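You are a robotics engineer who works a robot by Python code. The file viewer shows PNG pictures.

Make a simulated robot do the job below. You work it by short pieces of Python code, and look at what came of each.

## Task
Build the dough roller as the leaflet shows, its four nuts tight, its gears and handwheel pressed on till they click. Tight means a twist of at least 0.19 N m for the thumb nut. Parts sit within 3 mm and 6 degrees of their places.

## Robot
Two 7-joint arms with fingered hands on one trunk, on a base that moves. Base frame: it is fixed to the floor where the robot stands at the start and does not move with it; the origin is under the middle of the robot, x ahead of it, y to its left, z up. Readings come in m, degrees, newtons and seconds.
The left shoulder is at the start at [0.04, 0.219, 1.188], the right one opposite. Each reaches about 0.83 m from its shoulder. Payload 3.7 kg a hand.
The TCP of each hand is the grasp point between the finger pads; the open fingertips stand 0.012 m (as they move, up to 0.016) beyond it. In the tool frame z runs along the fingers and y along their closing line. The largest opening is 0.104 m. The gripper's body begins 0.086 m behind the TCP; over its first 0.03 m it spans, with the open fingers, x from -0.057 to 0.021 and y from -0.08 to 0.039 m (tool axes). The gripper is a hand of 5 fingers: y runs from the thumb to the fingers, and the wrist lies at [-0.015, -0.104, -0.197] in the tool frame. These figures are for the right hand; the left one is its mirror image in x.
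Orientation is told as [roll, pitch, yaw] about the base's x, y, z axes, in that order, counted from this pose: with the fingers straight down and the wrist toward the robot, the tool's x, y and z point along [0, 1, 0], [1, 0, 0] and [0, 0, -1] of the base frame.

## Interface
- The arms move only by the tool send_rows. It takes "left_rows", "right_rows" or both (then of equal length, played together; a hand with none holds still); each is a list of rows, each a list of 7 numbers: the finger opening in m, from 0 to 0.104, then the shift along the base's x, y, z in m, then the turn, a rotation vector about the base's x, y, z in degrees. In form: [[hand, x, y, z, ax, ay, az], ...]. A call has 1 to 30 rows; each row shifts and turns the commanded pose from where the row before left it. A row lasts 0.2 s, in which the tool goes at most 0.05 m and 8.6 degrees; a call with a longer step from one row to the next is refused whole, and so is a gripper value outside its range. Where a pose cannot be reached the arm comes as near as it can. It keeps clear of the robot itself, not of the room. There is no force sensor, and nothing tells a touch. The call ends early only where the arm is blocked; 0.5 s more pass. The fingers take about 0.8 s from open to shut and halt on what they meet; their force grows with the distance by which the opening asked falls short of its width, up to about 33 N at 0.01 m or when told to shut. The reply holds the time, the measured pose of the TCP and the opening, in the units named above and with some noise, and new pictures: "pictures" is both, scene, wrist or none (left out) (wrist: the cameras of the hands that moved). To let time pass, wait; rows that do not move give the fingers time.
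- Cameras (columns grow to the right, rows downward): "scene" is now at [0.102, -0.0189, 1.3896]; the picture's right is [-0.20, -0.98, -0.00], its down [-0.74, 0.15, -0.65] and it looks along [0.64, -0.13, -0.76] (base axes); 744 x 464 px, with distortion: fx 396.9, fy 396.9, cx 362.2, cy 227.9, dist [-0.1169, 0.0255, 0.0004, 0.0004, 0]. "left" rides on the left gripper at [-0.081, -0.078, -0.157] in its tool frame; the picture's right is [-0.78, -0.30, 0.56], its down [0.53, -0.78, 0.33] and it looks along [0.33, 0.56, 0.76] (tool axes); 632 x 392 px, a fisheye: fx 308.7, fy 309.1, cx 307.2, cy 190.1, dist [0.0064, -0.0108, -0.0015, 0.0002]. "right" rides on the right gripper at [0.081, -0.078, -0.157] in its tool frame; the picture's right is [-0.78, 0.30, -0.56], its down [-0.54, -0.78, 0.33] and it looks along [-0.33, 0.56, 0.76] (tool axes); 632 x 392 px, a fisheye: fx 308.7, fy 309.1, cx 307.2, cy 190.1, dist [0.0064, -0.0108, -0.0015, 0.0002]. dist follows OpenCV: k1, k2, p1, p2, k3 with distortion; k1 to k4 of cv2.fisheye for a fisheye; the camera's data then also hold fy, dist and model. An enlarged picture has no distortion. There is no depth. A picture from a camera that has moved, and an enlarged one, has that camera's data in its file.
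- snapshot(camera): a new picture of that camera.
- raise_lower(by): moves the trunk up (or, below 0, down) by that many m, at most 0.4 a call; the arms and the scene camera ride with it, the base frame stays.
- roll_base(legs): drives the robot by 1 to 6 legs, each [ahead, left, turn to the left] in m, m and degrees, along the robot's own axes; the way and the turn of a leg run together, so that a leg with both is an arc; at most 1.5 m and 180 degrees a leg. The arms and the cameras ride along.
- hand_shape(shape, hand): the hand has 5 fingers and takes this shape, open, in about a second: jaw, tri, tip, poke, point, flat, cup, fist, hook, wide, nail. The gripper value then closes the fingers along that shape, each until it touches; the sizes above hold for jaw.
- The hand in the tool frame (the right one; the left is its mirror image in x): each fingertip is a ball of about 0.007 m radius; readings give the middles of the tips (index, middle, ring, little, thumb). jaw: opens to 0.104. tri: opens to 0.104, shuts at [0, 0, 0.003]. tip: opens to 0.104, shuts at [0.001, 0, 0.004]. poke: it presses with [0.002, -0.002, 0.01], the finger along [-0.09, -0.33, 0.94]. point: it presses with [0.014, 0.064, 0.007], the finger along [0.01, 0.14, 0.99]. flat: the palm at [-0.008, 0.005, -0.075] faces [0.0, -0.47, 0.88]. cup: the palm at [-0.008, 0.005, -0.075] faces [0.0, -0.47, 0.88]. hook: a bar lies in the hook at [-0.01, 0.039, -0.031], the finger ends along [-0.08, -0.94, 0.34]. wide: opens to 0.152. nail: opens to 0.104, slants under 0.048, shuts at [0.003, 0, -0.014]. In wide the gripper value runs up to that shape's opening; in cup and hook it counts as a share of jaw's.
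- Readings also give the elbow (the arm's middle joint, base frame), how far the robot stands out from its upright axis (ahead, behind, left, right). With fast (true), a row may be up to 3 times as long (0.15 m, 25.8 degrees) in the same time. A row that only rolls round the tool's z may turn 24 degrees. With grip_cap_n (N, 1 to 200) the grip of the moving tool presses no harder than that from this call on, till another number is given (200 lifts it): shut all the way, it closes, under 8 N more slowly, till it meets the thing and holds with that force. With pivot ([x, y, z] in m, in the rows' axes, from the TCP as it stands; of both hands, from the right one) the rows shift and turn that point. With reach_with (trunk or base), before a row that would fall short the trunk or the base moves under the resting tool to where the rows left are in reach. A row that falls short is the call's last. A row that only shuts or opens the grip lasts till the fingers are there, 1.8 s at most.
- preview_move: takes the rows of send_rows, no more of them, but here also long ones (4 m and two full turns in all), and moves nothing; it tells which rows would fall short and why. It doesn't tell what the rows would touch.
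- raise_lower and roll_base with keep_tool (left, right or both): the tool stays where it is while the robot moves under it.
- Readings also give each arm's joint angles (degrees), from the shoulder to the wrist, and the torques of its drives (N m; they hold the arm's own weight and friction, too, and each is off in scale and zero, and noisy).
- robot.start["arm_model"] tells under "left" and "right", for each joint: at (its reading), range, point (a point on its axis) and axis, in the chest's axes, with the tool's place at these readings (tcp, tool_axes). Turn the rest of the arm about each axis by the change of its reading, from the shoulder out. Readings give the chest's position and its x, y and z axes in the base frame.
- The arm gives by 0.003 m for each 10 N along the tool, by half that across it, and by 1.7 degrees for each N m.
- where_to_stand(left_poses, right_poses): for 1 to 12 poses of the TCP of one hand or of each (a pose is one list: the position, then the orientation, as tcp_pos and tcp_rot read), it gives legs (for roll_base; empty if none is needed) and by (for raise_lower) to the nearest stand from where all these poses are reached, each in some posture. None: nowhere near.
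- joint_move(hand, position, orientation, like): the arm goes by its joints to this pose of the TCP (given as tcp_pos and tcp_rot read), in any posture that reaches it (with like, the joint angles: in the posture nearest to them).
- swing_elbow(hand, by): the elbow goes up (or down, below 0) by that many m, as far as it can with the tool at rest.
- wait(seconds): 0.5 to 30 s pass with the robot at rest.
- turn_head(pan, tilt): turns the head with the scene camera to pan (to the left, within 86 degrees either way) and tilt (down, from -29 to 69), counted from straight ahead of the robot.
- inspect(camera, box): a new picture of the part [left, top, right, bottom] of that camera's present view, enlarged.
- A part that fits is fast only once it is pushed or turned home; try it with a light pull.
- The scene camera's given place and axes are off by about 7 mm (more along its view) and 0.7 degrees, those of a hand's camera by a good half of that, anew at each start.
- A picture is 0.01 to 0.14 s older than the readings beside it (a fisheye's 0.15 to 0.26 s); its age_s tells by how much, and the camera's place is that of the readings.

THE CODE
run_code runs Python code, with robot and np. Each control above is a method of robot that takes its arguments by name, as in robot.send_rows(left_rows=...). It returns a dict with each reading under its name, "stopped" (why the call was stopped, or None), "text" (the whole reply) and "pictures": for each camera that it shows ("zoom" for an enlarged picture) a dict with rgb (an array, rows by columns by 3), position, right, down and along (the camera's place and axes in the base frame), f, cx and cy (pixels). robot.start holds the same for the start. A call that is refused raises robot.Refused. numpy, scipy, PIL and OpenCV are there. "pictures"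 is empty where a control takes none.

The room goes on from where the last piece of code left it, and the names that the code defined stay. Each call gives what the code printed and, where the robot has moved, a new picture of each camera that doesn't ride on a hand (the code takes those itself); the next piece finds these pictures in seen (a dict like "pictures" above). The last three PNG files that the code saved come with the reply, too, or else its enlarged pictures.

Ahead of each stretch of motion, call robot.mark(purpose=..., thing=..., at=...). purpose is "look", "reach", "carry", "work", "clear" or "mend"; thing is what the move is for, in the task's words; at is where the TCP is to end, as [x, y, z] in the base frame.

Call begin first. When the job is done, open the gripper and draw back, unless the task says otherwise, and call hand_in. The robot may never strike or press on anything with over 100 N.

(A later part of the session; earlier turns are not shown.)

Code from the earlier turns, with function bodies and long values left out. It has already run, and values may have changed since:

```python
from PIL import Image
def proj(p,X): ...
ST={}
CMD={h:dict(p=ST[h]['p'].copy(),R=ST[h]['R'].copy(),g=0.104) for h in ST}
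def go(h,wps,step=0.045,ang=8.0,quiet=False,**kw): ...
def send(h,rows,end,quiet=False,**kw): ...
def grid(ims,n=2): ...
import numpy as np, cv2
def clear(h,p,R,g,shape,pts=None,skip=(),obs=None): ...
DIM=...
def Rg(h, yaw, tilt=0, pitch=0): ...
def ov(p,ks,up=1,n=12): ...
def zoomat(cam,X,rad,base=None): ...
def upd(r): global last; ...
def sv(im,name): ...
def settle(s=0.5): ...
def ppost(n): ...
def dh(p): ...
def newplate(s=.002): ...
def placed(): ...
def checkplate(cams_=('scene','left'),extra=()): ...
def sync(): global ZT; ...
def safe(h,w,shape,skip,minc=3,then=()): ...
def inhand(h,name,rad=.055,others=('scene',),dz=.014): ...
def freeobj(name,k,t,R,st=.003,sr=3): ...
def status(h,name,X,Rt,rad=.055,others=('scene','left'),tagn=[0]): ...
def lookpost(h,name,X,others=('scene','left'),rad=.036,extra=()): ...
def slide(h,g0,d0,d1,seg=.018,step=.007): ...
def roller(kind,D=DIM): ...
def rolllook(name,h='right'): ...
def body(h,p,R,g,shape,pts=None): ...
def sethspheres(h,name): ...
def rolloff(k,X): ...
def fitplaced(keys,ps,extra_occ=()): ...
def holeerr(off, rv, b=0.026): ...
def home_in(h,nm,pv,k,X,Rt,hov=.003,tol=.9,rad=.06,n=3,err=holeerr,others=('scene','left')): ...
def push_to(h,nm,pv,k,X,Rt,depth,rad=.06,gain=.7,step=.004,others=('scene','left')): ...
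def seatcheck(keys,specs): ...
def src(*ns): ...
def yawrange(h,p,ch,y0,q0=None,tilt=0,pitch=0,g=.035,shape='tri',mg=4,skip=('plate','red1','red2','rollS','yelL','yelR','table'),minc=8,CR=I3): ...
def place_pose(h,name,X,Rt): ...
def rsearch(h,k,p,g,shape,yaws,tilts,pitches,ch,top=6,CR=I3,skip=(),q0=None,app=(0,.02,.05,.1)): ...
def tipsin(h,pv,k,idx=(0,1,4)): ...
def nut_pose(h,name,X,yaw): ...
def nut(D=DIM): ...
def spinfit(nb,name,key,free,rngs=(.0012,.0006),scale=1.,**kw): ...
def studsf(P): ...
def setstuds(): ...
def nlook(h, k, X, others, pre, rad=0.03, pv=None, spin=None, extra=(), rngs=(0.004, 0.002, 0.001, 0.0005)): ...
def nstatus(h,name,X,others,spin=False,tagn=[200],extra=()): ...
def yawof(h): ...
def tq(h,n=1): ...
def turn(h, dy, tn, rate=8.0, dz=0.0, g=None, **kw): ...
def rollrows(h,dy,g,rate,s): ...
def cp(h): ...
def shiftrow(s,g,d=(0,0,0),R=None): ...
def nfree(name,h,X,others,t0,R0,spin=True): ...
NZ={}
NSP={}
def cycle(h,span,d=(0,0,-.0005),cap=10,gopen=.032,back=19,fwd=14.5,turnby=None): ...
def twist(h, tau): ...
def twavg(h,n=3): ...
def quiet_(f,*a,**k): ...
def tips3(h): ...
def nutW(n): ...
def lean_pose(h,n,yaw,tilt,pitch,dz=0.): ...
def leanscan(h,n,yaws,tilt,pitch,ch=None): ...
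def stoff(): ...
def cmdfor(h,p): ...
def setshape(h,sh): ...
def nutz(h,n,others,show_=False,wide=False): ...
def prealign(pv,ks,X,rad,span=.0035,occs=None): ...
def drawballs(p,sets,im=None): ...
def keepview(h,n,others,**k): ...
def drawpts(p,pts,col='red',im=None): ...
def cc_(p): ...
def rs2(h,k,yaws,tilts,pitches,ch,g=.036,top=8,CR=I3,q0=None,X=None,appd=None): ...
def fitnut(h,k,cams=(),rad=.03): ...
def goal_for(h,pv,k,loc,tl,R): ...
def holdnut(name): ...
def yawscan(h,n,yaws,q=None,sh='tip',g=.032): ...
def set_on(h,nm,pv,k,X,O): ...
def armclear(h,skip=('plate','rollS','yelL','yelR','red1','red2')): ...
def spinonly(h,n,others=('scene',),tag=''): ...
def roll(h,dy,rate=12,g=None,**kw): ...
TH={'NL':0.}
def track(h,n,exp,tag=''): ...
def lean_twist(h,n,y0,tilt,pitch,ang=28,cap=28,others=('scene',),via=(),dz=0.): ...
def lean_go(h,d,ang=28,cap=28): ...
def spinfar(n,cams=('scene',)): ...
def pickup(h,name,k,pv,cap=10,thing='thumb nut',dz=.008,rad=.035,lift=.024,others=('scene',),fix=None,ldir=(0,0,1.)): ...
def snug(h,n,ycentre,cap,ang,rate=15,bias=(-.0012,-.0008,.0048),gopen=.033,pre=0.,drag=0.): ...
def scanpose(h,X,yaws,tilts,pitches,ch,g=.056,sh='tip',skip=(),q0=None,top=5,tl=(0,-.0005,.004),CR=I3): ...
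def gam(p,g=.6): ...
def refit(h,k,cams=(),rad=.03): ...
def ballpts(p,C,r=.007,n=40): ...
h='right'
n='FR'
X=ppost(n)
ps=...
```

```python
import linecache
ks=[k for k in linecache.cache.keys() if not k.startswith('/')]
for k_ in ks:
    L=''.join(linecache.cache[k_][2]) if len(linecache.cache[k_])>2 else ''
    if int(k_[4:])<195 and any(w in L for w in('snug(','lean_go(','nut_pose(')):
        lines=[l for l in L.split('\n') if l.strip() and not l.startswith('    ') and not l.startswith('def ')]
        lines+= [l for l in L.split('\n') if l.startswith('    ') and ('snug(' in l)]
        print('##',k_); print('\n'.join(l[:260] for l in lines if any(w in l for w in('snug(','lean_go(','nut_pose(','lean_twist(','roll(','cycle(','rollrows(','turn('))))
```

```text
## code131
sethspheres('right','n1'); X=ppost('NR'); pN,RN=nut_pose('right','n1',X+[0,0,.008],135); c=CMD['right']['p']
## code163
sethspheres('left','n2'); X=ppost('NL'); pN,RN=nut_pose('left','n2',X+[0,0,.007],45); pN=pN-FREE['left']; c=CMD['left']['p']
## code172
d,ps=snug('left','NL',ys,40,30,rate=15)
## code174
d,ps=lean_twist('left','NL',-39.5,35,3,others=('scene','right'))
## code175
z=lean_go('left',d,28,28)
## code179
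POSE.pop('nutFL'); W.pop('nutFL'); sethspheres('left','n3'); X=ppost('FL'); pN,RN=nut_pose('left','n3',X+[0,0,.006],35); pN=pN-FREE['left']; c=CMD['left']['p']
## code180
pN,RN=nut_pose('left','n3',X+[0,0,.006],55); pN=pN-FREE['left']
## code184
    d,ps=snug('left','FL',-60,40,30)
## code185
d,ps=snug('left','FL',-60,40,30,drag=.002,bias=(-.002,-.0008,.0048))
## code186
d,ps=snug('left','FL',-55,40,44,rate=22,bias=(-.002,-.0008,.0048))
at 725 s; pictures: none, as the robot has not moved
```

```python
for i in list(range(143,161))+list(range(168,177))+list(range(183,189)):
    k_=f'code{i}'
    if k_ not in linecache.cache: continue
    L=linecache.cache[k_][2]; out=[]; indef=False
    for l in L:
        if l.startswith('def '): indef=True; out.append(l[:120].rstrip()); continue
        if indef and l.startswith('    '): continue
        indef=False
        if l.strip(): out.append(l[:230].rstrip())
    print('##',k_); print('\n'.join(out[:9]))
```

```text
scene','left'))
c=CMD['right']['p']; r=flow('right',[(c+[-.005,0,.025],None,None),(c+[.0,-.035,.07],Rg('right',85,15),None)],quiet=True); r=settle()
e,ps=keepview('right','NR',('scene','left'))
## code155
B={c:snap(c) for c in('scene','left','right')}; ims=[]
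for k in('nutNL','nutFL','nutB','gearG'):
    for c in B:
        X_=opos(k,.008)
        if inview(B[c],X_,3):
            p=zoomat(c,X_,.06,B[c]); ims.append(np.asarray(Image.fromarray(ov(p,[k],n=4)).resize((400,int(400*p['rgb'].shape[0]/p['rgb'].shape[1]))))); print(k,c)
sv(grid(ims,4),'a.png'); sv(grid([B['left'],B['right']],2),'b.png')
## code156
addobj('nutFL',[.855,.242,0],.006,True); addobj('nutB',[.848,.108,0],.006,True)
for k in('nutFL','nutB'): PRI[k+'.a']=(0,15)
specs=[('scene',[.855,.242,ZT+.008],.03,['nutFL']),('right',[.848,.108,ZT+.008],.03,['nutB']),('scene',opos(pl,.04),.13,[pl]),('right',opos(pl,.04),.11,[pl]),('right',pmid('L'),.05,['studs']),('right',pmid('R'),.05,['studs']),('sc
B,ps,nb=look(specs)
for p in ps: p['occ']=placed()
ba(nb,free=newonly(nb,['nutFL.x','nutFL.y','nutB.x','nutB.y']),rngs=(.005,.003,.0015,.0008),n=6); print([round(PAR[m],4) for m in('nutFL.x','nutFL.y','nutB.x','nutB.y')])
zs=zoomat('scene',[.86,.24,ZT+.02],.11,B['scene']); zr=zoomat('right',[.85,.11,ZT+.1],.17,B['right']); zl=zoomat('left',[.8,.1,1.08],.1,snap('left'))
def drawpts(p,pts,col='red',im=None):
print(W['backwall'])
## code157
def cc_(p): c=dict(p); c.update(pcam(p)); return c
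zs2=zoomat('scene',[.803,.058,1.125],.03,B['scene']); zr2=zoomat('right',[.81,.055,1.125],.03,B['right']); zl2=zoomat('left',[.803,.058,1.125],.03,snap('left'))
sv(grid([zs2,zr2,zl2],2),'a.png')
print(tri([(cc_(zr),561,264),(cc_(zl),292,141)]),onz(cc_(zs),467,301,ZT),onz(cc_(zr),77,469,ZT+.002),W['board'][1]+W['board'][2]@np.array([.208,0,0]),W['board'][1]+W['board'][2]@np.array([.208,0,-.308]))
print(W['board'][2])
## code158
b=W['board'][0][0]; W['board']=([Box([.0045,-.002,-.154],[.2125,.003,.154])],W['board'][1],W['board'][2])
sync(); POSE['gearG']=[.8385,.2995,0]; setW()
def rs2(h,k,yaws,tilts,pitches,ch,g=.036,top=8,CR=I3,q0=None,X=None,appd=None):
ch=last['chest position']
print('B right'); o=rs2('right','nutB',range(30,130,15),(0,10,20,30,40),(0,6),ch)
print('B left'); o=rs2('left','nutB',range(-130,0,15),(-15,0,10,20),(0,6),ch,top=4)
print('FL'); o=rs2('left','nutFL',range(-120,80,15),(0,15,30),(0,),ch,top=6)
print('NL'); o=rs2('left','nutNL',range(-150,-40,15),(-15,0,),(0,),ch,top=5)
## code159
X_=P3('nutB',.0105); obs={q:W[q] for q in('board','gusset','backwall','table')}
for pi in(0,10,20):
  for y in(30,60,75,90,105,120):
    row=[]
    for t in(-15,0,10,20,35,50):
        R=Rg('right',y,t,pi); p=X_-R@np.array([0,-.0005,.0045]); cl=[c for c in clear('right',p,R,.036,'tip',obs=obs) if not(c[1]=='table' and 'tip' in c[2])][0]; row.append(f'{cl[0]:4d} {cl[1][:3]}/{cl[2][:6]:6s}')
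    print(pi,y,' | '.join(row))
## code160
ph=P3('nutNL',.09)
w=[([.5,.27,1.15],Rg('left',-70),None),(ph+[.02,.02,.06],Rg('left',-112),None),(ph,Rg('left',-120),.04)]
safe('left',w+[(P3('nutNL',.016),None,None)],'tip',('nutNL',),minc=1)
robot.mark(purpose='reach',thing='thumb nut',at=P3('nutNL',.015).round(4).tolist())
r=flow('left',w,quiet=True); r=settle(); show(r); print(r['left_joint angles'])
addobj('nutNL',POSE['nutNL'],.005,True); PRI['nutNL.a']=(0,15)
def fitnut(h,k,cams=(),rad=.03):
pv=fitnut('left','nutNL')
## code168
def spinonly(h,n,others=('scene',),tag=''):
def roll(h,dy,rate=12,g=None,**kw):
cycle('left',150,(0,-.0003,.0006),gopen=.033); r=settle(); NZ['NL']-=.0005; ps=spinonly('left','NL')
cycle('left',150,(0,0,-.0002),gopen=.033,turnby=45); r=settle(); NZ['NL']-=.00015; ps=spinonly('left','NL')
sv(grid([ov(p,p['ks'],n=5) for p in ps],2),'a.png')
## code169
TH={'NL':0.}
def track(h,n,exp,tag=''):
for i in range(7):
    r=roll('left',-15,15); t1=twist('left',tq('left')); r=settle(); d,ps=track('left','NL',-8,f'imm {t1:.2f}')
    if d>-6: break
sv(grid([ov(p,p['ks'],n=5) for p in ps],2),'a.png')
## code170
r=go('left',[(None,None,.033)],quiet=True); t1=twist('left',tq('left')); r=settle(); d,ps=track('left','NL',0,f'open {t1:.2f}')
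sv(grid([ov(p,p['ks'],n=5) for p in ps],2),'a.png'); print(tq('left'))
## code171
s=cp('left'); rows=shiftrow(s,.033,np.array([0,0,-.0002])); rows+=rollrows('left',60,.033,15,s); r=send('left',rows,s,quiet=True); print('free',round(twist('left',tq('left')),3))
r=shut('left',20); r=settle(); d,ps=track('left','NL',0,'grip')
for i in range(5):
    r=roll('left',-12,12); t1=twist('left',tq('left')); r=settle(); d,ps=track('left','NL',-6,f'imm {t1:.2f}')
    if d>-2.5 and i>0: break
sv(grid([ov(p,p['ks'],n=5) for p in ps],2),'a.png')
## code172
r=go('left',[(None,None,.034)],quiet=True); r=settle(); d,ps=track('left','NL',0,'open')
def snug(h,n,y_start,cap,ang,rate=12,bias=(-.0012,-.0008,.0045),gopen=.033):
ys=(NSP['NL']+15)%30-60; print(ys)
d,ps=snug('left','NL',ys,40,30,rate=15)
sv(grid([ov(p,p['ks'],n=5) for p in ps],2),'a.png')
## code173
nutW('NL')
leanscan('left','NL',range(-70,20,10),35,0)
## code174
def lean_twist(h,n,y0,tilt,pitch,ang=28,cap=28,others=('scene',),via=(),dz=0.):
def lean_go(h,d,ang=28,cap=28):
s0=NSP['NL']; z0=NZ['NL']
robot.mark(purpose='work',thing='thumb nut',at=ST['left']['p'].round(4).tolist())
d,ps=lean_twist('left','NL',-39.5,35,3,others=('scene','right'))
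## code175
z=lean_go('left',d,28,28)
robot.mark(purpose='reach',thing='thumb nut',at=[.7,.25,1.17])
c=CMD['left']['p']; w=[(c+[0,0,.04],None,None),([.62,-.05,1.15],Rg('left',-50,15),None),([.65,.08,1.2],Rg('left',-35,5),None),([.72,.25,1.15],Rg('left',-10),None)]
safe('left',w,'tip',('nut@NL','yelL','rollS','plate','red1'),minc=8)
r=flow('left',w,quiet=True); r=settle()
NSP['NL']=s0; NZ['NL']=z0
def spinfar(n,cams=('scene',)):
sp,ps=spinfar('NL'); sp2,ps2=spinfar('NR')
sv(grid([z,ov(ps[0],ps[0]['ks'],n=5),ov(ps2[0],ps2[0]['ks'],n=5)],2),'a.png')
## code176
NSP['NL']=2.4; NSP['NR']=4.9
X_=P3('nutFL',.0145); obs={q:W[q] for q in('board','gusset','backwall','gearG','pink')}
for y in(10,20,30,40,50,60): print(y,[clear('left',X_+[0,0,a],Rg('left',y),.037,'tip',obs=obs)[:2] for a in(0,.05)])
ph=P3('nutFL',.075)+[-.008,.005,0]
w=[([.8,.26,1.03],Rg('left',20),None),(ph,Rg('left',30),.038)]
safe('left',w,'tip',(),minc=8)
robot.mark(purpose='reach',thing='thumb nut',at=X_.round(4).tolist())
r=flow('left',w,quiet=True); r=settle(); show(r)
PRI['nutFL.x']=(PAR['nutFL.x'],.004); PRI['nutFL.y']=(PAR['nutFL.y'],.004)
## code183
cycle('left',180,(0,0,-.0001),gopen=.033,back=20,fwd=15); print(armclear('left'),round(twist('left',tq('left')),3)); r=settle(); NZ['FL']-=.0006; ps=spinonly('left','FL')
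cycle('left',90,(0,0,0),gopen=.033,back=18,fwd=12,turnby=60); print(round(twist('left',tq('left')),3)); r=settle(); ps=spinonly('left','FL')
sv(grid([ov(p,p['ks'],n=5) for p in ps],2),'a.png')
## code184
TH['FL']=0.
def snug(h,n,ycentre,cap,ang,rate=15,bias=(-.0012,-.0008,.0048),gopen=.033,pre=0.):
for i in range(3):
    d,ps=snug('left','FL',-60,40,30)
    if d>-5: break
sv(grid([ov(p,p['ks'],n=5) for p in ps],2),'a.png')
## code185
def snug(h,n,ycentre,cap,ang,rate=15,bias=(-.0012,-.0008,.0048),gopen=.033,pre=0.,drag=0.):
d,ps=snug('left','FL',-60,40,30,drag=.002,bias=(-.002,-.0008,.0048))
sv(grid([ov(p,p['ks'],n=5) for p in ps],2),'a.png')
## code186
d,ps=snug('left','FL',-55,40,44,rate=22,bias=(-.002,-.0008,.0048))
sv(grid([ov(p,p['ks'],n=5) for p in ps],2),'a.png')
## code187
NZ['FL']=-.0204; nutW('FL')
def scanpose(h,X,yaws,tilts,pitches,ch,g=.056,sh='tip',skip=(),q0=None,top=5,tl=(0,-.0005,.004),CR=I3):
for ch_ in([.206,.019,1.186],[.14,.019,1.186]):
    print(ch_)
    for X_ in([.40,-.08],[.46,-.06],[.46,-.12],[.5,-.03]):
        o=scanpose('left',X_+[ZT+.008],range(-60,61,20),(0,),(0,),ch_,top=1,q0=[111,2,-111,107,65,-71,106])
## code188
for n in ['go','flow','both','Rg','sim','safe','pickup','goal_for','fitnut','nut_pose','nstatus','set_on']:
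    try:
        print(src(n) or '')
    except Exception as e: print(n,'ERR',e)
at 725 s; pictures: none, as the robot has not moved
```

```python
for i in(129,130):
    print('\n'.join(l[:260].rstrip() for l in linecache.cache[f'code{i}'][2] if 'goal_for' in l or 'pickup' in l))
sp,ps0=spinfar('FR',('scene','left')); IM0=[ps0[0]['rgb'],ps0[1]['rgb']]
for y in(100,85,70,55,40): print(y,clear('right',X+[0,0,-.0204+.0151],Rg('right',y),.036,'tri',skip=('nut@FR',))[:3],clear('right',X+[0,0,.022],Rg('right',y),.104,'tri')[:1])
```

```text
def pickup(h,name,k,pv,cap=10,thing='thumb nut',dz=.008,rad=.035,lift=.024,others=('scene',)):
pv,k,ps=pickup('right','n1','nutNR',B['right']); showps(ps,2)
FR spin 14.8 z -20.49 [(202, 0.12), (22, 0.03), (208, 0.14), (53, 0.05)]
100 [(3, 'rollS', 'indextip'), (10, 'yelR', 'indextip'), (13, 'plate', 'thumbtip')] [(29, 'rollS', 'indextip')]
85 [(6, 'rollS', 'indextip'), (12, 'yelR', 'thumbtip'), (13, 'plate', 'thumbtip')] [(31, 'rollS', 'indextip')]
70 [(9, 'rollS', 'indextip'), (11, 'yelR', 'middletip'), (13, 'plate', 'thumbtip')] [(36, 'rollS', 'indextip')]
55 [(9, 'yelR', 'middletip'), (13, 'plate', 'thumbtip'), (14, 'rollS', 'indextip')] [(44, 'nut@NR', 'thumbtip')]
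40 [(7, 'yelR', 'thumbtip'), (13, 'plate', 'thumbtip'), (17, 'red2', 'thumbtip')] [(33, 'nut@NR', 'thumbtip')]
at 725 s; pictures: 2510_zoom.png, 2512_zoom.png
```

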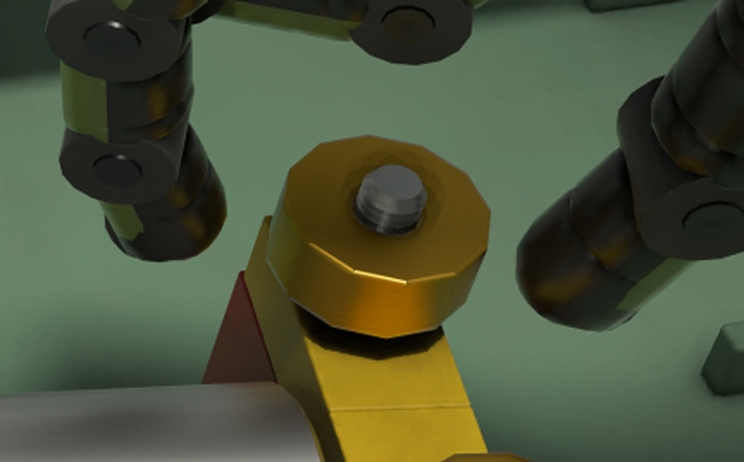

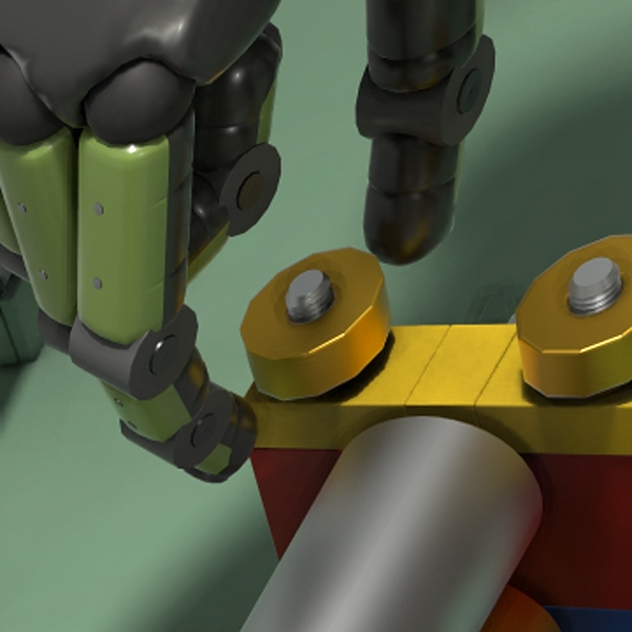

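```python
from scipy.ndimage import map_coordinates, gaussian_filter
def spin12(n,cam='scene',show_=False):
    X=ppost(n)+[0,0,NZ[n]+DIM.get('nh',.0156)]; p=zoomat(cam,X,.02); c=cc_(p); im=gaussian_filter(p['rgb'].astype(float),(1,1,0)); gold=(im[...,0]-im[...,2])/(im.sum(2)+20)+.6*(im[...,0]-im[...,1])/(im.sum(2)+20)
    v=X-c['position']; a0=np.degrees(np.arctan2(v[1],v[0])); th=np.radians(a0+np.arange(-80,81,1.)); rr=np.arange(.008,.0185,.00005); X=X.copy()
    for it in range(3):
        P_=X+np.stack([np.cos(th),np.sin(th),0*th],1)[:,None,:]*rr[None,:,None]; uv=np.array(proj(c,P_.reshape(-1,3))).reshape(len(th),len(rr),2)
        g=map_coordinates(gold,[uv[...,1],uv[...,0]],order=1,mode='nearest'); d=-np.gradient(gaussian_filter(g,(0,2)),axis=1); j=d.argmax(1); r=rr[j]; ok=np.ones(len(th),bool)
        A=np.stack([np.ones_like(th),np.cos(th),np.sin(th),np.cos(2*th),np.sin(2*th),np.cos(12*th),np.sin(12*th)],1); ok=np.abs(r-np.median(r))<.003
        for k in range(4):
            co=np.linalg.lstsq(A[ok],r[ok],rcond=None)[0]; e=r-A@co; ok=np.abs(e)<max(2.5*e[ok].std(),.00012)
        c1=np.linalg.lstsq(A[ok][:,:3],r[ok],rcond=None)[0]; X[:2]+=np.clip(c1[1:3],-.003,.003)
    sp=np.degrees(np.arctan2(co[6],co[5]))/12%30; print(n,cam,'spin',round(sp,1),'amp',round(np.hypot(*co[5:])*1000,2),'r',round(c1[0]*1000,2),'n',ok.sum(),'sd',round(e[ok].std()*1000,2))
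    if show_: return sp,drawpts(p,uvpts:=[P_[i,j[i]] for i in range(len(th)) if ok[i]])
    return sp
ims=[]
for n_ in('FR','NR','NL','FL'):
    for cam in('scene','left'): 
        sp,im=spin12(n_,cam,True); ims.append(Image.fromarray(np.asarray(im)).resize((400,int(400*np.asarray(im).shape[0]/np.asarray(im).shape[1]))))
sv(grid([np.asarray(i) for i in ims],4),'a.png')
```

```text
FR scene spin 17.2 amp 0.17 r 12.55 n 159 sd 0.04
FR left spin 16.9 amp 0.17 r 12.56 n 155 sd 0.04
NR scene spin 7.4 amp 0.18 r 12.29 n 149 sd 0.06
NR left spin 5.5 amp 0.18 r 12.89 n 158 sd 0.08
NL scene spin 3.6 amp 0.19 r 12.79 n 126 sd 0.09
NL left spin 2.5 amp 0.16 r 12.66 n 151 sd 0.05
FL scene spin 1.6 amp 0.18 r 12.64 n 160 sd 0.04
FL left spin 1.6 amp 0.17 r 12.57 n 161 sd 0.04
at 725 s; pictures: a.png
```

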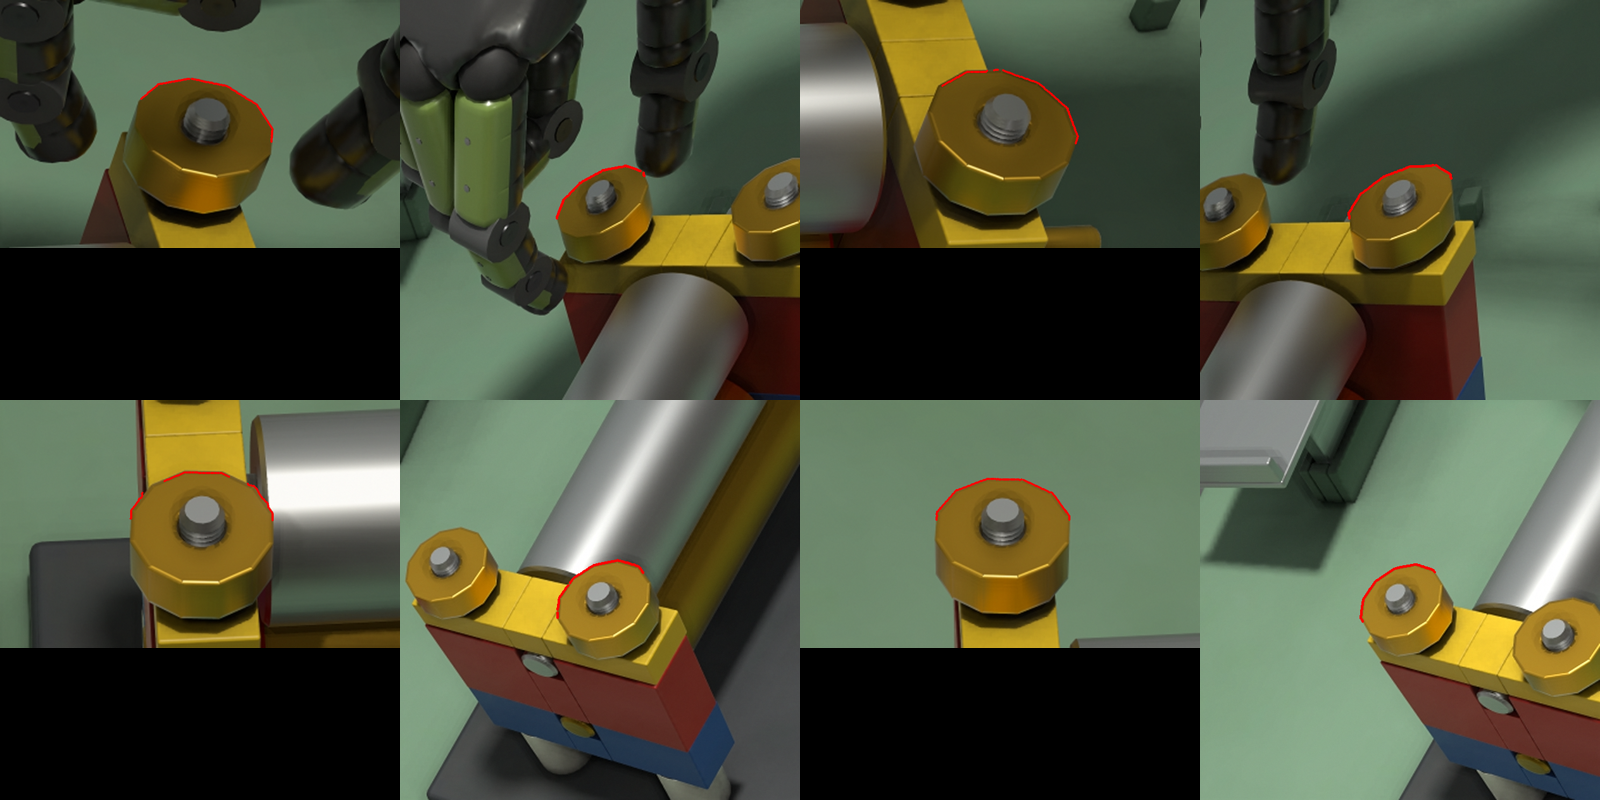

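```python
NSP['FR']=17.; c0=CMD[h]['p'].copy()
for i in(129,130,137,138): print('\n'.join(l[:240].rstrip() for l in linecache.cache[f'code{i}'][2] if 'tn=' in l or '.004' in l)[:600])
robot.mark(purpose='reach',thing='thumb nut',at=(X+[0,0,-.005]).round(4).tolist())
r=go(h,[(c0+[0,0,.027],Rg(h,85),.04)],quiet=True); r=setshape(h,'tri')
r=go(h,[(c0+[0,0,.02],Rg(h,92),.05),(c0+[0,0,.001],Rg(h,95),.037,.01)],quiet=True); r=settle()
ps=spinonly(h,n,('scene','left')); NSP[n]=17.; print(last['right_fingertips'],tq(h)); sv(grid([ov(p,p['ks'],n=4) for p in ps],3),'a.png')
```

```text
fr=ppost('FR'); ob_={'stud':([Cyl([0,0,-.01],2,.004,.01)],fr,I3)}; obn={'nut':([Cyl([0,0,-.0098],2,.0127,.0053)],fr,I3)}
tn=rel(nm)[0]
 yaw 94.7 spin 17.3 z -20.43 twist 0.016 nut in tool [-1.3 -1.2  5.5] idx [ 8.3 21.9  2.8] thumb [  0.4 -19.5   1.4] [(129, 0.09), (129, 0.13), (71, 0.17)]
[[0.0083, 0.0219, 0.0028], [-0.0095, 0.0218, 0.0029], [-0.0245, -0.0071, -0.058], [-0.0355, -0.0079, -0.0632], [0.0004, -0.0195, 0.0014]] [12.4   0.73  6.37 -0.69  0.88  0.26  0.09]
at 728 s; pictures: scene, a.png
```

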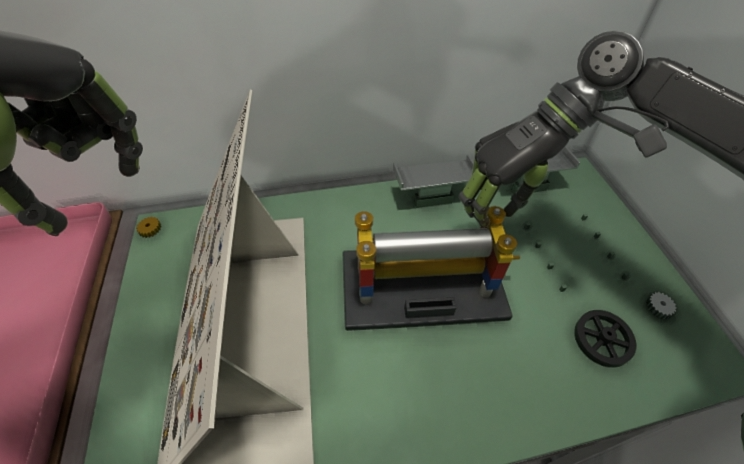

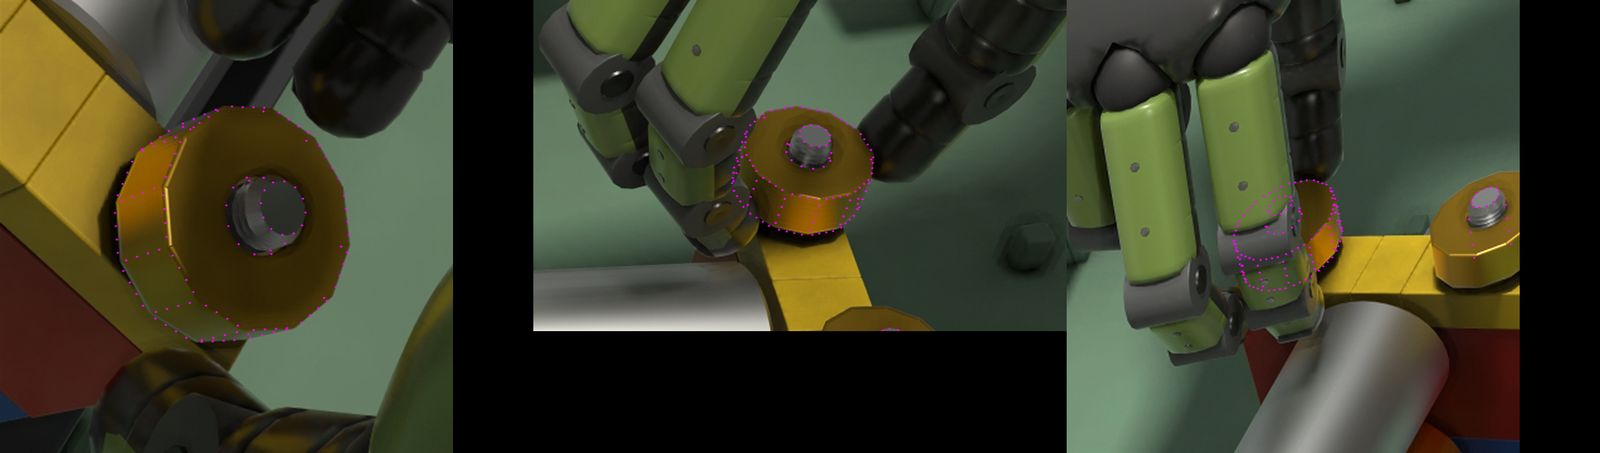

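```python
def tips4(h): return np.round(np.array([last[h+'_fingertips'][j] for j in(0,1,4)])*1000,1).tolist()
print('free',round(twist(h,tq(h)),3),ST[h]['g'])
robot.mark(purpose='work',thing='thumb nut',at=ST[h]['p'].round(4).tolist())
s=cp(h); rows=shiftrow(s,0.,s['R']@np.array([-.0005,-.0005,.001]))+shiftrow(s,0.); r=send(h,rows,s,quiet=True,grip_cap_n=28); print('grip',round(twist(h,tq(h)),3),tips4(h),tq(h)); spin12('FR')
for i in range(3):
    r=roll(h,-13,13); print('yaw',round(yawof(h)),'twist',round(twist(h,tq(h)),3),tips4(h),tq(h),((ST[h]['p']-CMD[h]['p'])*1000).round(1)); sp,im=spin12('FR','scene',True)
sv(np.asarray(im),'a.png')
```

```text
free 0.016 0.0347
grip 0.111 [[8.8, 15.2, 4.6], [-9.6, 14.0, 4.0], [0.1, -25.3, 2.7]] [12.34  1.2   5.98 -0.93  0.22  0.03  0.12]
FR scene spin 16.9 amp 0.18 r 12.12 n 129 sd 0.1
yaw 82 twist 0.126 [[11.0, 11.1, 4.5], [-8.7, 12.6, 4.6], [-3.7, -18.0, 2.5]] [11.94  1.22  7.   -1.64  0.3   0.24  0.13] [-2.7 -0.7  2.5]
FR scene spin 16.3 amp 0.16 r 10.4 n 148 sd 0.17
yaw 69 twist 0.275 [[9.5, 12.2, 4.0], [-14.0, 10.4, 2.9], [-5.1, -16.6, 1.6]] [11.06  1.34  6.98 -2.36 -0.33  1.18  0.11] [-3.2 -0.9  2.3]
FR scene spin 6.7 amp 0.22 r 11.41 n 152 sd 0.14
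yaw 56 twist 0.269 [[1.3, 13.8, 3.7], [-8.4, 10.4, 2.7], [-3.1, -16.9, 2.3]] [ 9.67  1.39  5.82  1.22  1.24 -0.36  0.45] [ 2.3 -2.9  2.3]
FR scene spin 5.7 amp 0.19 r 11.39 n 153 sd 0.15
at 732 s; pictures: scene, a.png
```

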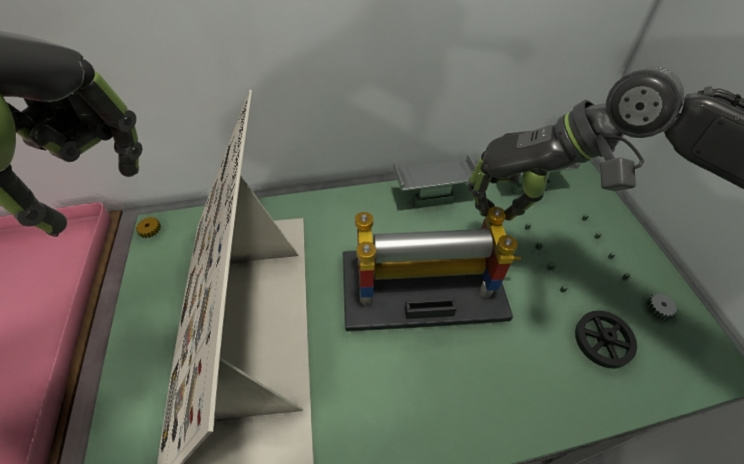

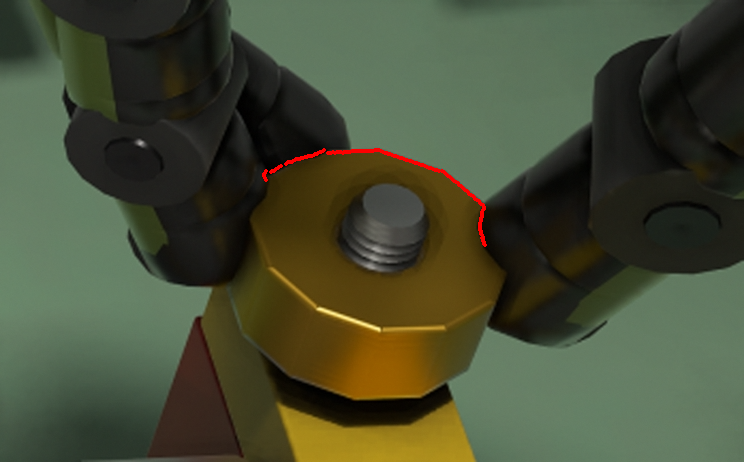

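```python
for t in(-50,-65):
    print('tilt',t); leanscan('right','FR',range(50,-41,-15),t,0)
for t in(50,65):
    print('tilt',t); leanscan('right','FR',range(150,59,-15),t,0)
```

```text
tilt -50
50 [ 76.  62. -83.  73. 145. -82. -31.] margin 19 0.0001 [(6, 'yelR', 'thumbtip'), (10, 'plate', 'thumbtip'), (16, 'red2', 'thumbtip'), (19, 'rollS', 'thumbtip')]
35 [ 73.  72. -83.  85. 146. -66. -23.] margin 18 0.0001 [(4, 'yelR', 'thumbtip'), (10, 'plate', 'thumbtip'), (15, 'red2', 'thumbtip'), (17, 'rollS', 'thumbtip')]
20 [ 72.  81. -84.  97. 144. -49. -14.] margin 20 0.0 [(3, 'yelR', 'thumbtip'), (10, 'plate', 'thumbtip'), (14, 'nut@NR', 'thumbtip'), (14, 'red2', 'thumbtip')]
5 [ 71.  88. -86. 109. 136. -31.   0.] margin 28 0.0 [(3, 'yelR', 'thumbtip'), (10, 'plate', 'thumbtip'), (11, 'nut@NR', 'thumb'), (12, 'rollS', 'thumbtip')]
-10 [ 68.  93. -85. 121. 102. -17.  40.] margin 23 0.0001 [(3, 'yelR', 'thumbtip'), (4, 'nut@NR', 'thumb'), (7, 'rollS', 'thumbtip'), (10, 'plate', 'thumbtip')]
-25 [ 72.  95. -91. 131.  36. -22. 113.] margin 13 0.0001 [(1, 'nut@NR', 'thumb'), (3, 'rollS', 'thumbtip'), (3, 'yelR', 'thumbtip'), (7, 'plate', 'thumb')]
-40 [ 75.  92. -96. 140.  15. -44. 140.] margin 4 0.0 [(2, 'nut@NR', 'thumb'), (2, 'rollS', 'thumbtip'), (3, 'yelR', 'thumbtip'), (4, 'plate', 'thumb')]
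tilt -65
50 [ 70.  56. -81.  60. 154. -92. -29.] margin 10 0.0 [(6, 'yelR', 'thumbtip'), (10, 'plate', 'thumbtip'), (16, 'red2', 'thumbtip'), (19, 'rollS', 'thumbtip')]
35 [ 64.  67. -77.  75. 156. -75. -24.] margin 8 0.0002 [(4, 'yelR', 'thumbtip'), (10, 'plate', 'thumbtip'), (15, 'red2', 'thumbtip'), (17, 'rollS', 'thumbtip')]
20 [ 57.  77. -73.  89. 160. -56. -22.] margin 4 0.0 [(3, 'yelR', 'thumbtip'), (10, 'plate', 'thumbtip'), (14, 'nut@NR', 'thumbtip'), (15, 'red2', 'thumbtip')]
5 [ 36.  85. -57. 102. 164. -36. -21.] margin 0 0.0002 [(3, 'yelR', 'thumbtip'), (10, 'plate', 'thumbtip'), (12, 'nut@NR', 'thumbtip'), (12, 'rollS', 'thumbtip')]
-10 [-45.  83.  24. 115. 155. -16. -10.] margin 9 0.0 [(3, 'yelR', 'thumbtip'), (4, 'nut@NR', 'thumb'), (7, 'rollS', 'thumbtip'), (10, 'plate', 'thumbtip')]
-25 [-66.  82.  40. 126. 164.   7. -16.] margin 0 0.003 [(-1, 'nut@NR', 'thumb'), (3, 'rollS', 'thumbtip'), (3, 'yelR', 'thumbtip'), (7, 'plate', 'thumb')]
-40 [-65.  83.  35. 137. 164.  33. -13.] margin 0 0.0001 [(-2, 'nut@NR', 'thumb'), (0, 'plate', 'thumb'), (2, 'rollS', 'thumbtip'), (4, 'yelR', 'thumbtip')]
tilt 50
150 [  70.   70.  -73.   86.  143.  -88. -155.] margin 17 0.0 [(-2, 'nut@NR', 'index'), (0, 'plate', 'index'), (2, 'rollS', 'indextip'), (2, 'yelR', 'indextip')]
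135 [  67.   78.  -73.   97.  144.  -71. -148.] margin 20 0.0001 [(-2, 'nut@NR', 'index'), (0, 'plate', 'index'), (1, 'rollS', 'indextip'), (4, 'yelR', 'indextip')]
120 [  65.   85.  -74.  108.  142.  -53. -139.] margin 22 0.0 [(3, 'nut@NR', 'index'), (3, 'rollS', 'indextip'), (4, 'plate', 'index'), (5, 'yelR', 'thumbtip')]
105 [  63.   90.  -75.  119.  134.  -35. -123.] margin 25 0.0 [(5, 'rollS', 'indextip'), (7, 'yelR', 'thumbtip'), (10, 'nut@NR', 'index'), (10, 'plate', 'thumbtip')]
90 [ 60.  93. -74. 129. 101. -21. -84.] margin 15 0.0 [(9, 'rollS', 'index'), (9, 'yelR', 'thumbtip'), (10, 'plate', 'thumbtip'), (18, 'red2', 'thumbtip')]
75 [ 61.  91. -75. 137.  44. -27. -21.] margin 7 0.0 [(9, 'yelR', 'thumbtip'), (10, 'plate', 'thumbtip'), (13, 'rollS', 'index'), (18, 'red2', 'thumbtip')]
60 [ 61.  84. -75. 143.  24. -48.   6.] margin 1 0.0 [(8, 'yelR', 'thumbtip'), (10, 'plate', 'thumbtip'), (12, 'nut@NR', 'thumb'), (17, 'red2', 'thumbtip')]
tilt 65
150 [  60.   72.  -69.   84.  153.  -86. -172.] margin 0 0.0002 [(-7, 'nut@NR', 'index'), (0, 'plate', 'index'), (2, 'rollS', 'indextip'), (2, 'yelR', 'indextip')]
135 [  54.   81.  -67.   97.  157.  -67. -170.] margin 2 0.0 [(-9, 'plate', 'index'), (-7, 'nut@NR', 'index'), (2, 'rollS', 'indextip'), (4, 'yelR', 'thumbtip')]
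120 [  47.   89.  -66.  109.  162.  -46. -169.] margin 2 0.0001 [(-5, 'nut@NR', 'index'), (-3, 'plate', 'index'), (3, 'rollS', 'indextip'), (5, 'yelR', 'thumbtip')]
105 [  69.   94.  -90.  121.  164.  -24. -167.] margin 0 0.0001 [(1, 'nut@NR', 'index'), (4, 'rollS', 'index'), (5, 'plate', 'index'), (7, 'yelR', 'thumbtip')]
90 [  65.   96.  -89.  132.  162.   -1. -162.] margin 2 0.0001 [(6, 'rollS', 'index'), (9, 'yelR', 'thumbtip'), (10, 'plate', 'thumbtip'), (12, 'nut@NR', 'index')]
75 [  12.   93.  -40.  141.  164.   26. -159.] margin 0 0.0002 [(8, 'rollS', 'index'), (9, 'yelR', 'thumbtip'), (10, 'nut@NR', 'thumb'), (10, 'plate', 'thumbtip')]
60 [ 115.   76. -147.  144.  164.   56. -149.] margin 0 0.0108 [(4, 'nut@NR', 'thumb'), (4, 'plate', 'thumb'), (8, 'yelR', 'thumbtip'), (10, 'rollS', 'index')]
at 732 s; pictures: none, as the robot has not moved
```

```python
NSP[n]=5.7; NZ[n]=-.0204; c0=CMD[h]['p'].copy()
p_,R_=lean_pose(h,n,53,-55,0); robot.mark(purpose='reach',thing='thumb nut',at=p_.round(4).tolist())
r=go(h,[(None,None,.04)],quiet=True); print('open',round(twist(h,tq(h)),3),tq(h)); spin12('FR'); spin12('FR','left')
r=go(h,[(c0+[0,0,.012],None,None),(c0+[.003,-.002,.032],Rg(h,55,-10),.045)],quiet=True); r=setshape(h,'tip')
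d,ps=lean_twist(h,n,53,-55,0,others=('scene','left'),via=[(cmdfor(h,p_)+[.008,-.006,.022],Rg(h,53,-48),.042)]); print(last['right_joint angles'],tips3(h))
```

```text
open 0.07 [ 9.77  0.83  6.55 -0.65  0.3   0.64  0.11]
FR scene spin 7.1 amp 0.17 r 12.63 n 156 sd 0.04
FR left spin 6.8 amp 0.17 r 12.57 n 154 sd 0.04
right n 19 ikerr 0.000 q [ 67.  76. -79.  89. 149. -57. -19.] elbow [ 0.34 -0.5   1.16] [(15, 'nut@NR', 'thumbtip', 18), (49, 'rollG', 'thumbtip', 18), (57, 'blue2', 'thumbtip', 14), (67, 'rightwall', 'upper', 18), (73, 'tray1', 'little', 13)]
prealign 0.15 [-0.7  1.3 -1.5 -0.6 -0.5  0. ]
NUT z -20.43 xy [0.   0.07] spin 6.8 tcp-nut [ 2.71 -3.02 15.62] yaw 53.0 tq [13.98  1.9   5.92 -0.38  1.05 -0.13  0.1 ] tp-read [ 2.8 -1.2 -0.5]
fix [ 0.5351  1.1985 -2.5143]
[76.4, 58.8, -85.0, 66.3, 148.9, -88.4, -32.2] [[-0.0002, 0.0254, 0.0039], [-0.0095, -0.0042, -0.0472], [0.0001, -0.026, 0.0031]]
at 738 s; pictures: scene, a.png
```

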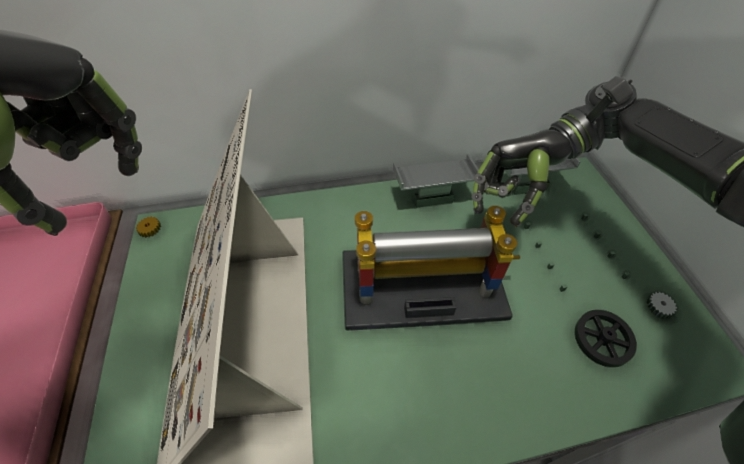

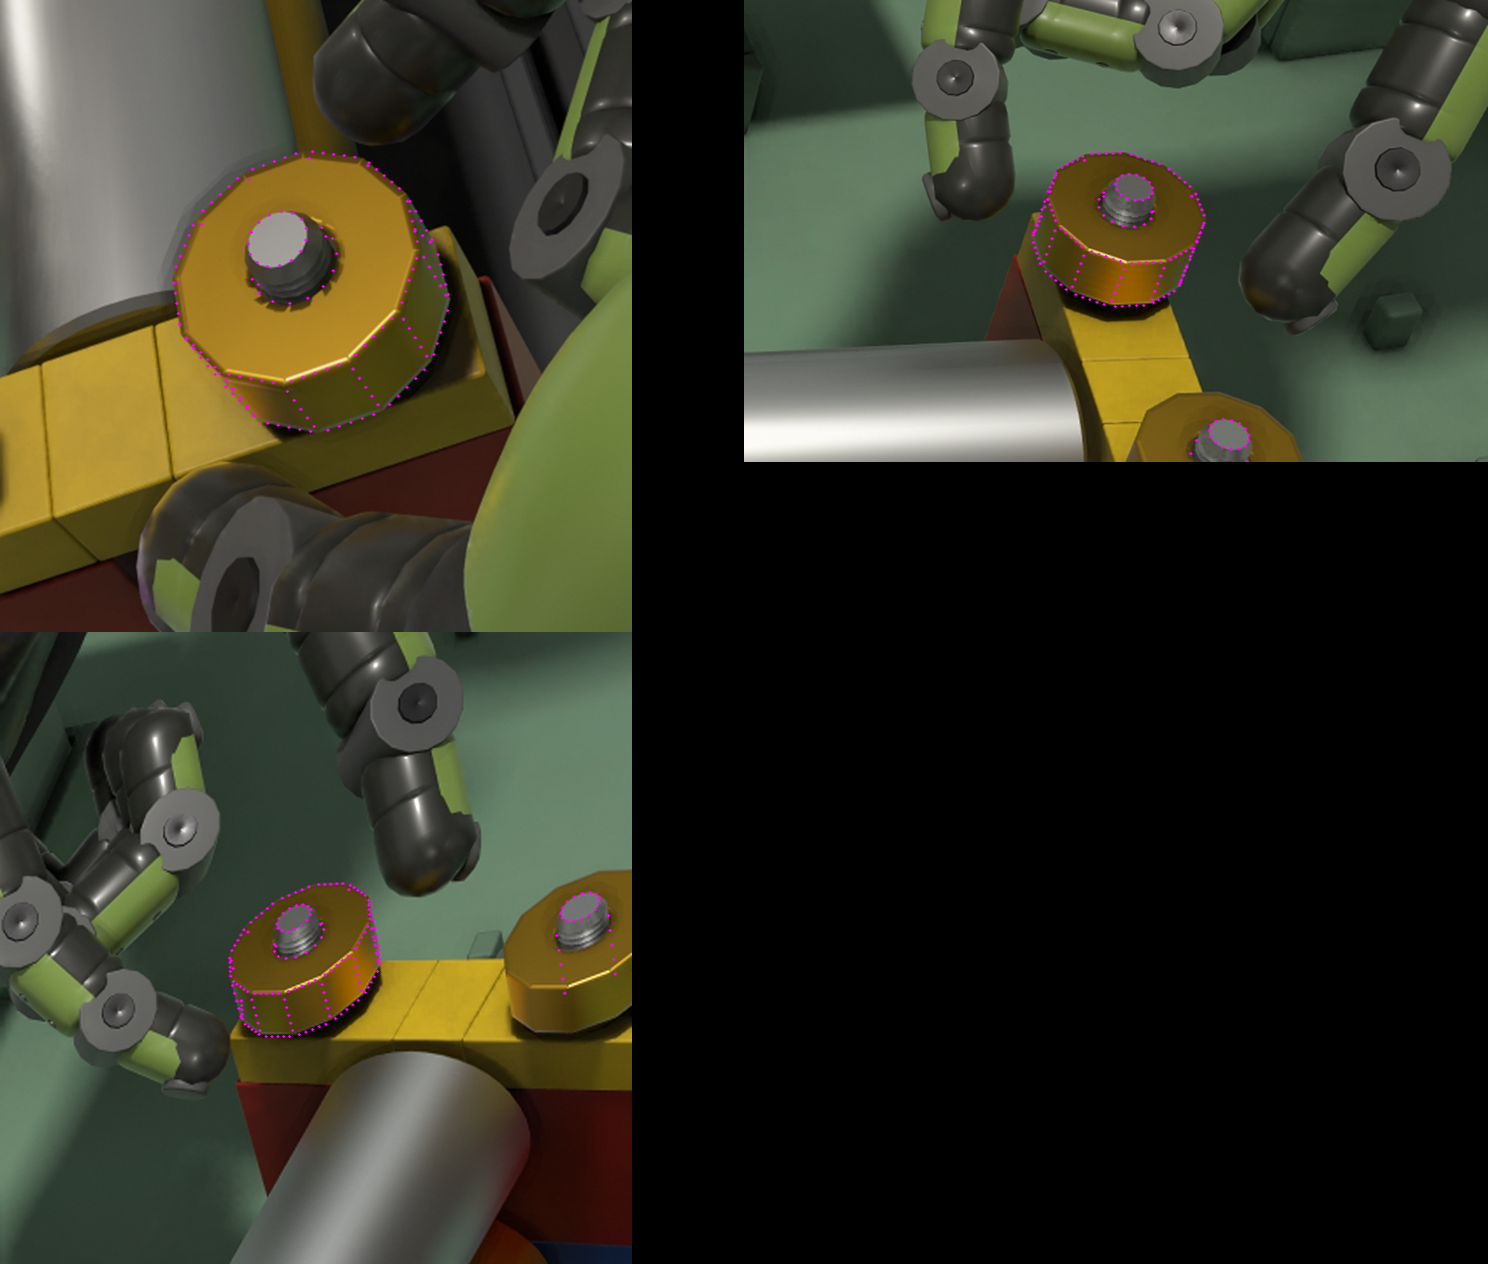

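```python
robot.mark(purpose='work',thing='thumb nut',at=ST[h]['p'].round(4).tolist())
T0=tq(h); s=cp(h); rows=shiftrow(s,s['g'],d+s['R']@np.array([0,0,.0012])+[0,0,-.0004])+shiftrow(s,0.)+shiftrow(s,0.); r=send(h,rows,s,quiet=True,grip_cap_n=28); print('grip',tips4(h),tq(h),ST[h]['g'],((ST[h]['p']-CMD[h]['p'])*1000).round(1)); IM=[]
sp,im=spin12('FR','scene',True); IM.append(np.asarray(im))
for i in range(3):
    r=turn(h,-8,np.array([0,-.0005,.003]),rate=8); print('yaw',round(yawof(h)),'twist',round(twist(h,tq(h)),3),tips4(h),tq(h),((ST[h]['p']-CMD[h]['p'])*1000).round(1)); sp,im=spin12('FR','scene',True); IM.append(np.asarray(im))
    if ST[h]['g']<.012: break
sv(grid(IM,2),'a.png')
```

```text
grip [[1.3, 14.6, 4.0], [-9.0, -3.4, -58.0], [0.1, -16.7, 2.3]] [14.57  3.21  6.48 -0.33  1.4  -0.3   0.1 ] 0.0174 [-3.5 -1.1  0.7]
FR scene spin 7.5 amp 0.17 r 12.62 n 161 sd 0.05
yaw 45 twist -0.15 [[1.2, 16.2, 4.1], [-9.0, -3.4, -58.0], [-1.6, -16.5, 1.6]] [13.13  2.63  6.77 -1.14  1.23  0.09  0.08] [-2.7 -2.2  1.8]
FR scene spin 7.0 amp 0.18 r 12.66 n 161 sd 0.04
yaw 37 twist -0.098 [[1.2, 16.2, 4.1], [-9.0, -3.4, -58.0], [-1.9, -16.2, 2.3]] [12.06  3.79  7.09 -0.93  1.35  0.6   0.15] [-2.9 -2.3  1.9]
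FR scene spin 4.2 amp 0.17 r 12.5 n 150 sd 0.04
yaw 29 twist 0.078 [[1.5, 17.5, 3.6], [-7.9, -2.9, -58.5], [-2.2, -16.1, 2.1]] [10.33  3.73  6.31 -1.93  0.57  0.57  0.17] [-3.4 -2.5  2.6]
FR scene spin 1.9 amp 0.17 r 12.63 n 154 sd 0.05
at 743 s; pictures: scene, a.png
```

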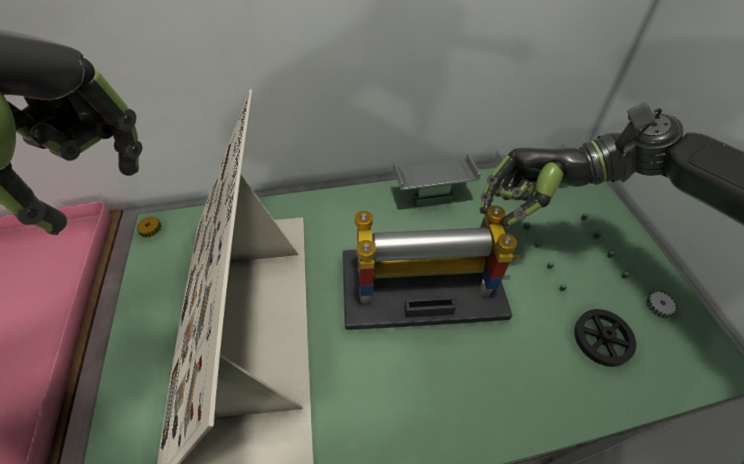

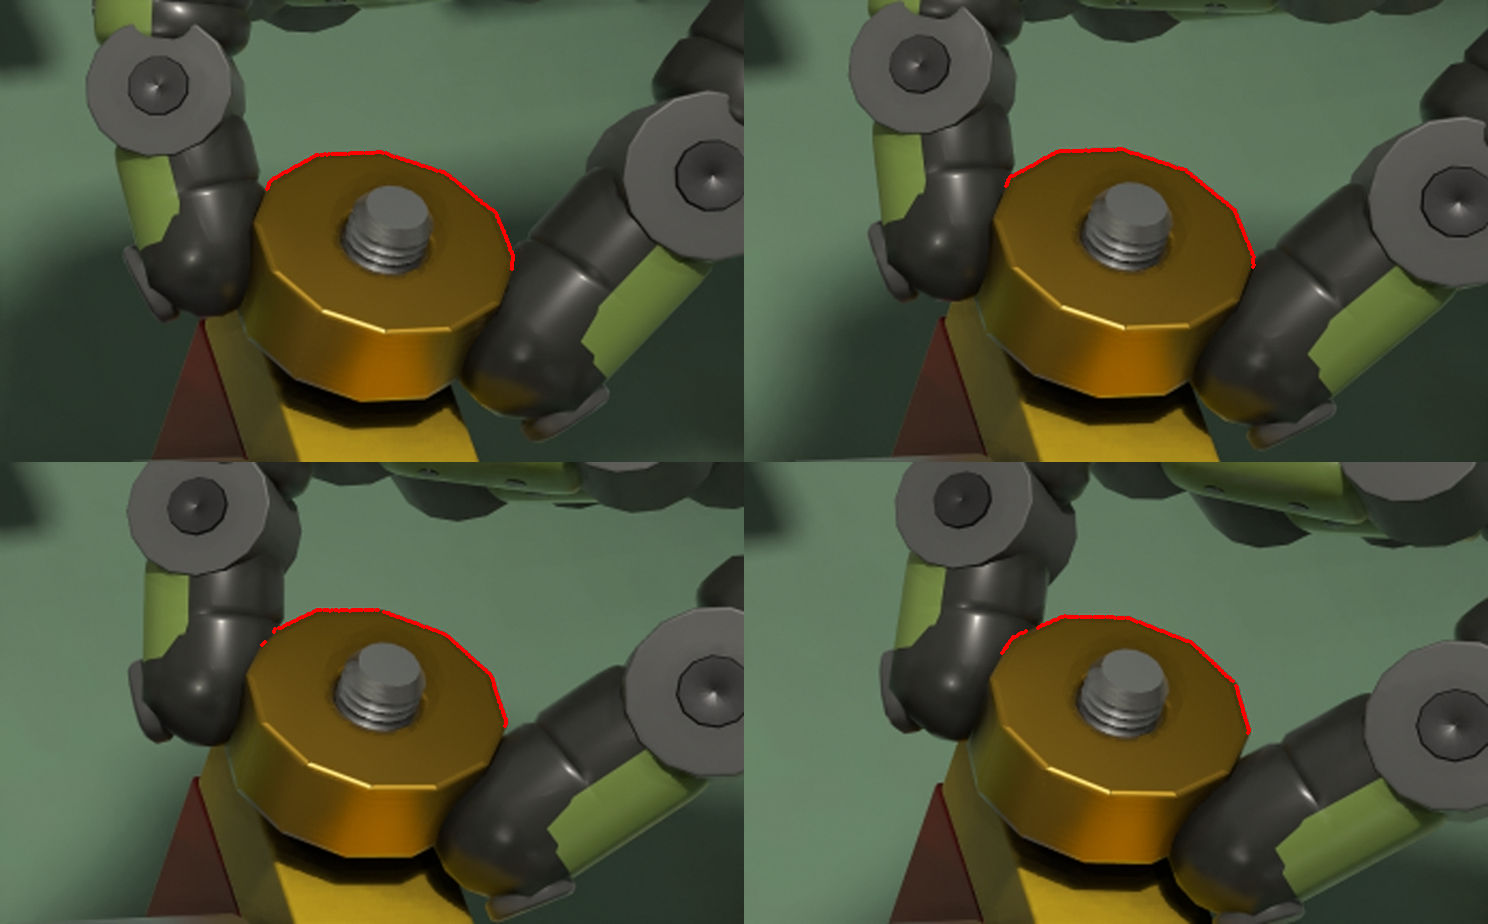

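```python
IM=[]
for i in range(2):
    r=turn(h,-8,np.array([0,-.0005,.003]),rate=8,grip_cap_n=40); print('yaw',round(yawof(h)),'twist',round(twist(h,tq(h)),3),tips4(h),tq(h),((ST[h]['p']-CMD[h]['p'])*1000).round(1)); sp,im=spin12('FR','scene',True); IM.append(np.asarray(im))
    if ST[h]['g']<.012: break
T1=tq(h); r=go(h,[(None,None,.036)],quiet=True); r=settle(); print('open',round(twist(h,tq(h)),3),tq(h),((ST[h]['p']-CMD[h]['p'])*1000).round(1)); sp,im=spin12('FR','scene',True); IM.append(np.asarray(im)); spin12('FR','left'); spin12('NR'); spin12('NR','left')
sv(grid(IM,2),'a.png')
```

```text
yaw 21 twist -0.095 [[0.0, 16.1, 3.9], [-7.9, -2.9, -58.5], [-1.6, -14.5, 2.3]] [ 8.86  2.56  6.26  1.39  1.21 -0.04  0.16] [-1.5 -5.6  2.7]
FR scene spin 3.0 amp 0.18 r 12.64 n 155 sd 0.06
yaw 13 twist -0.115 [[1.4, 5.0, -0.8], [-7.9, -2.9, -58.5], [-1.7, 2.2, -4.6]] [ 8.4   0.43  5.71  6.57  1.6  -2.63  0.2 ] [  5.5 -12.4   0.7]
FR scene spin 2.2 amp 0.18 r 12.66 n 152 sd 0.06
open -0.134 [ 8.73  4.24  5.95 -1.73  0.01  1.13 -0.07] [-3.4 -1.9  3.2]
FR scene spin 3.7 amp 0.72 r 11.57 n 152 sd 2.17
FR left spin 23.3 amp 1.36 r 11.36 n 147 sd 2.22
NR scene spin 3.3 amp 0.05 r 10.93 n 118 sd 0.56
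NR left spin 9.6 amp 1.11 r 12.54 n 161 sd 2.62
at 747 s; pictures: scene, a.png
```

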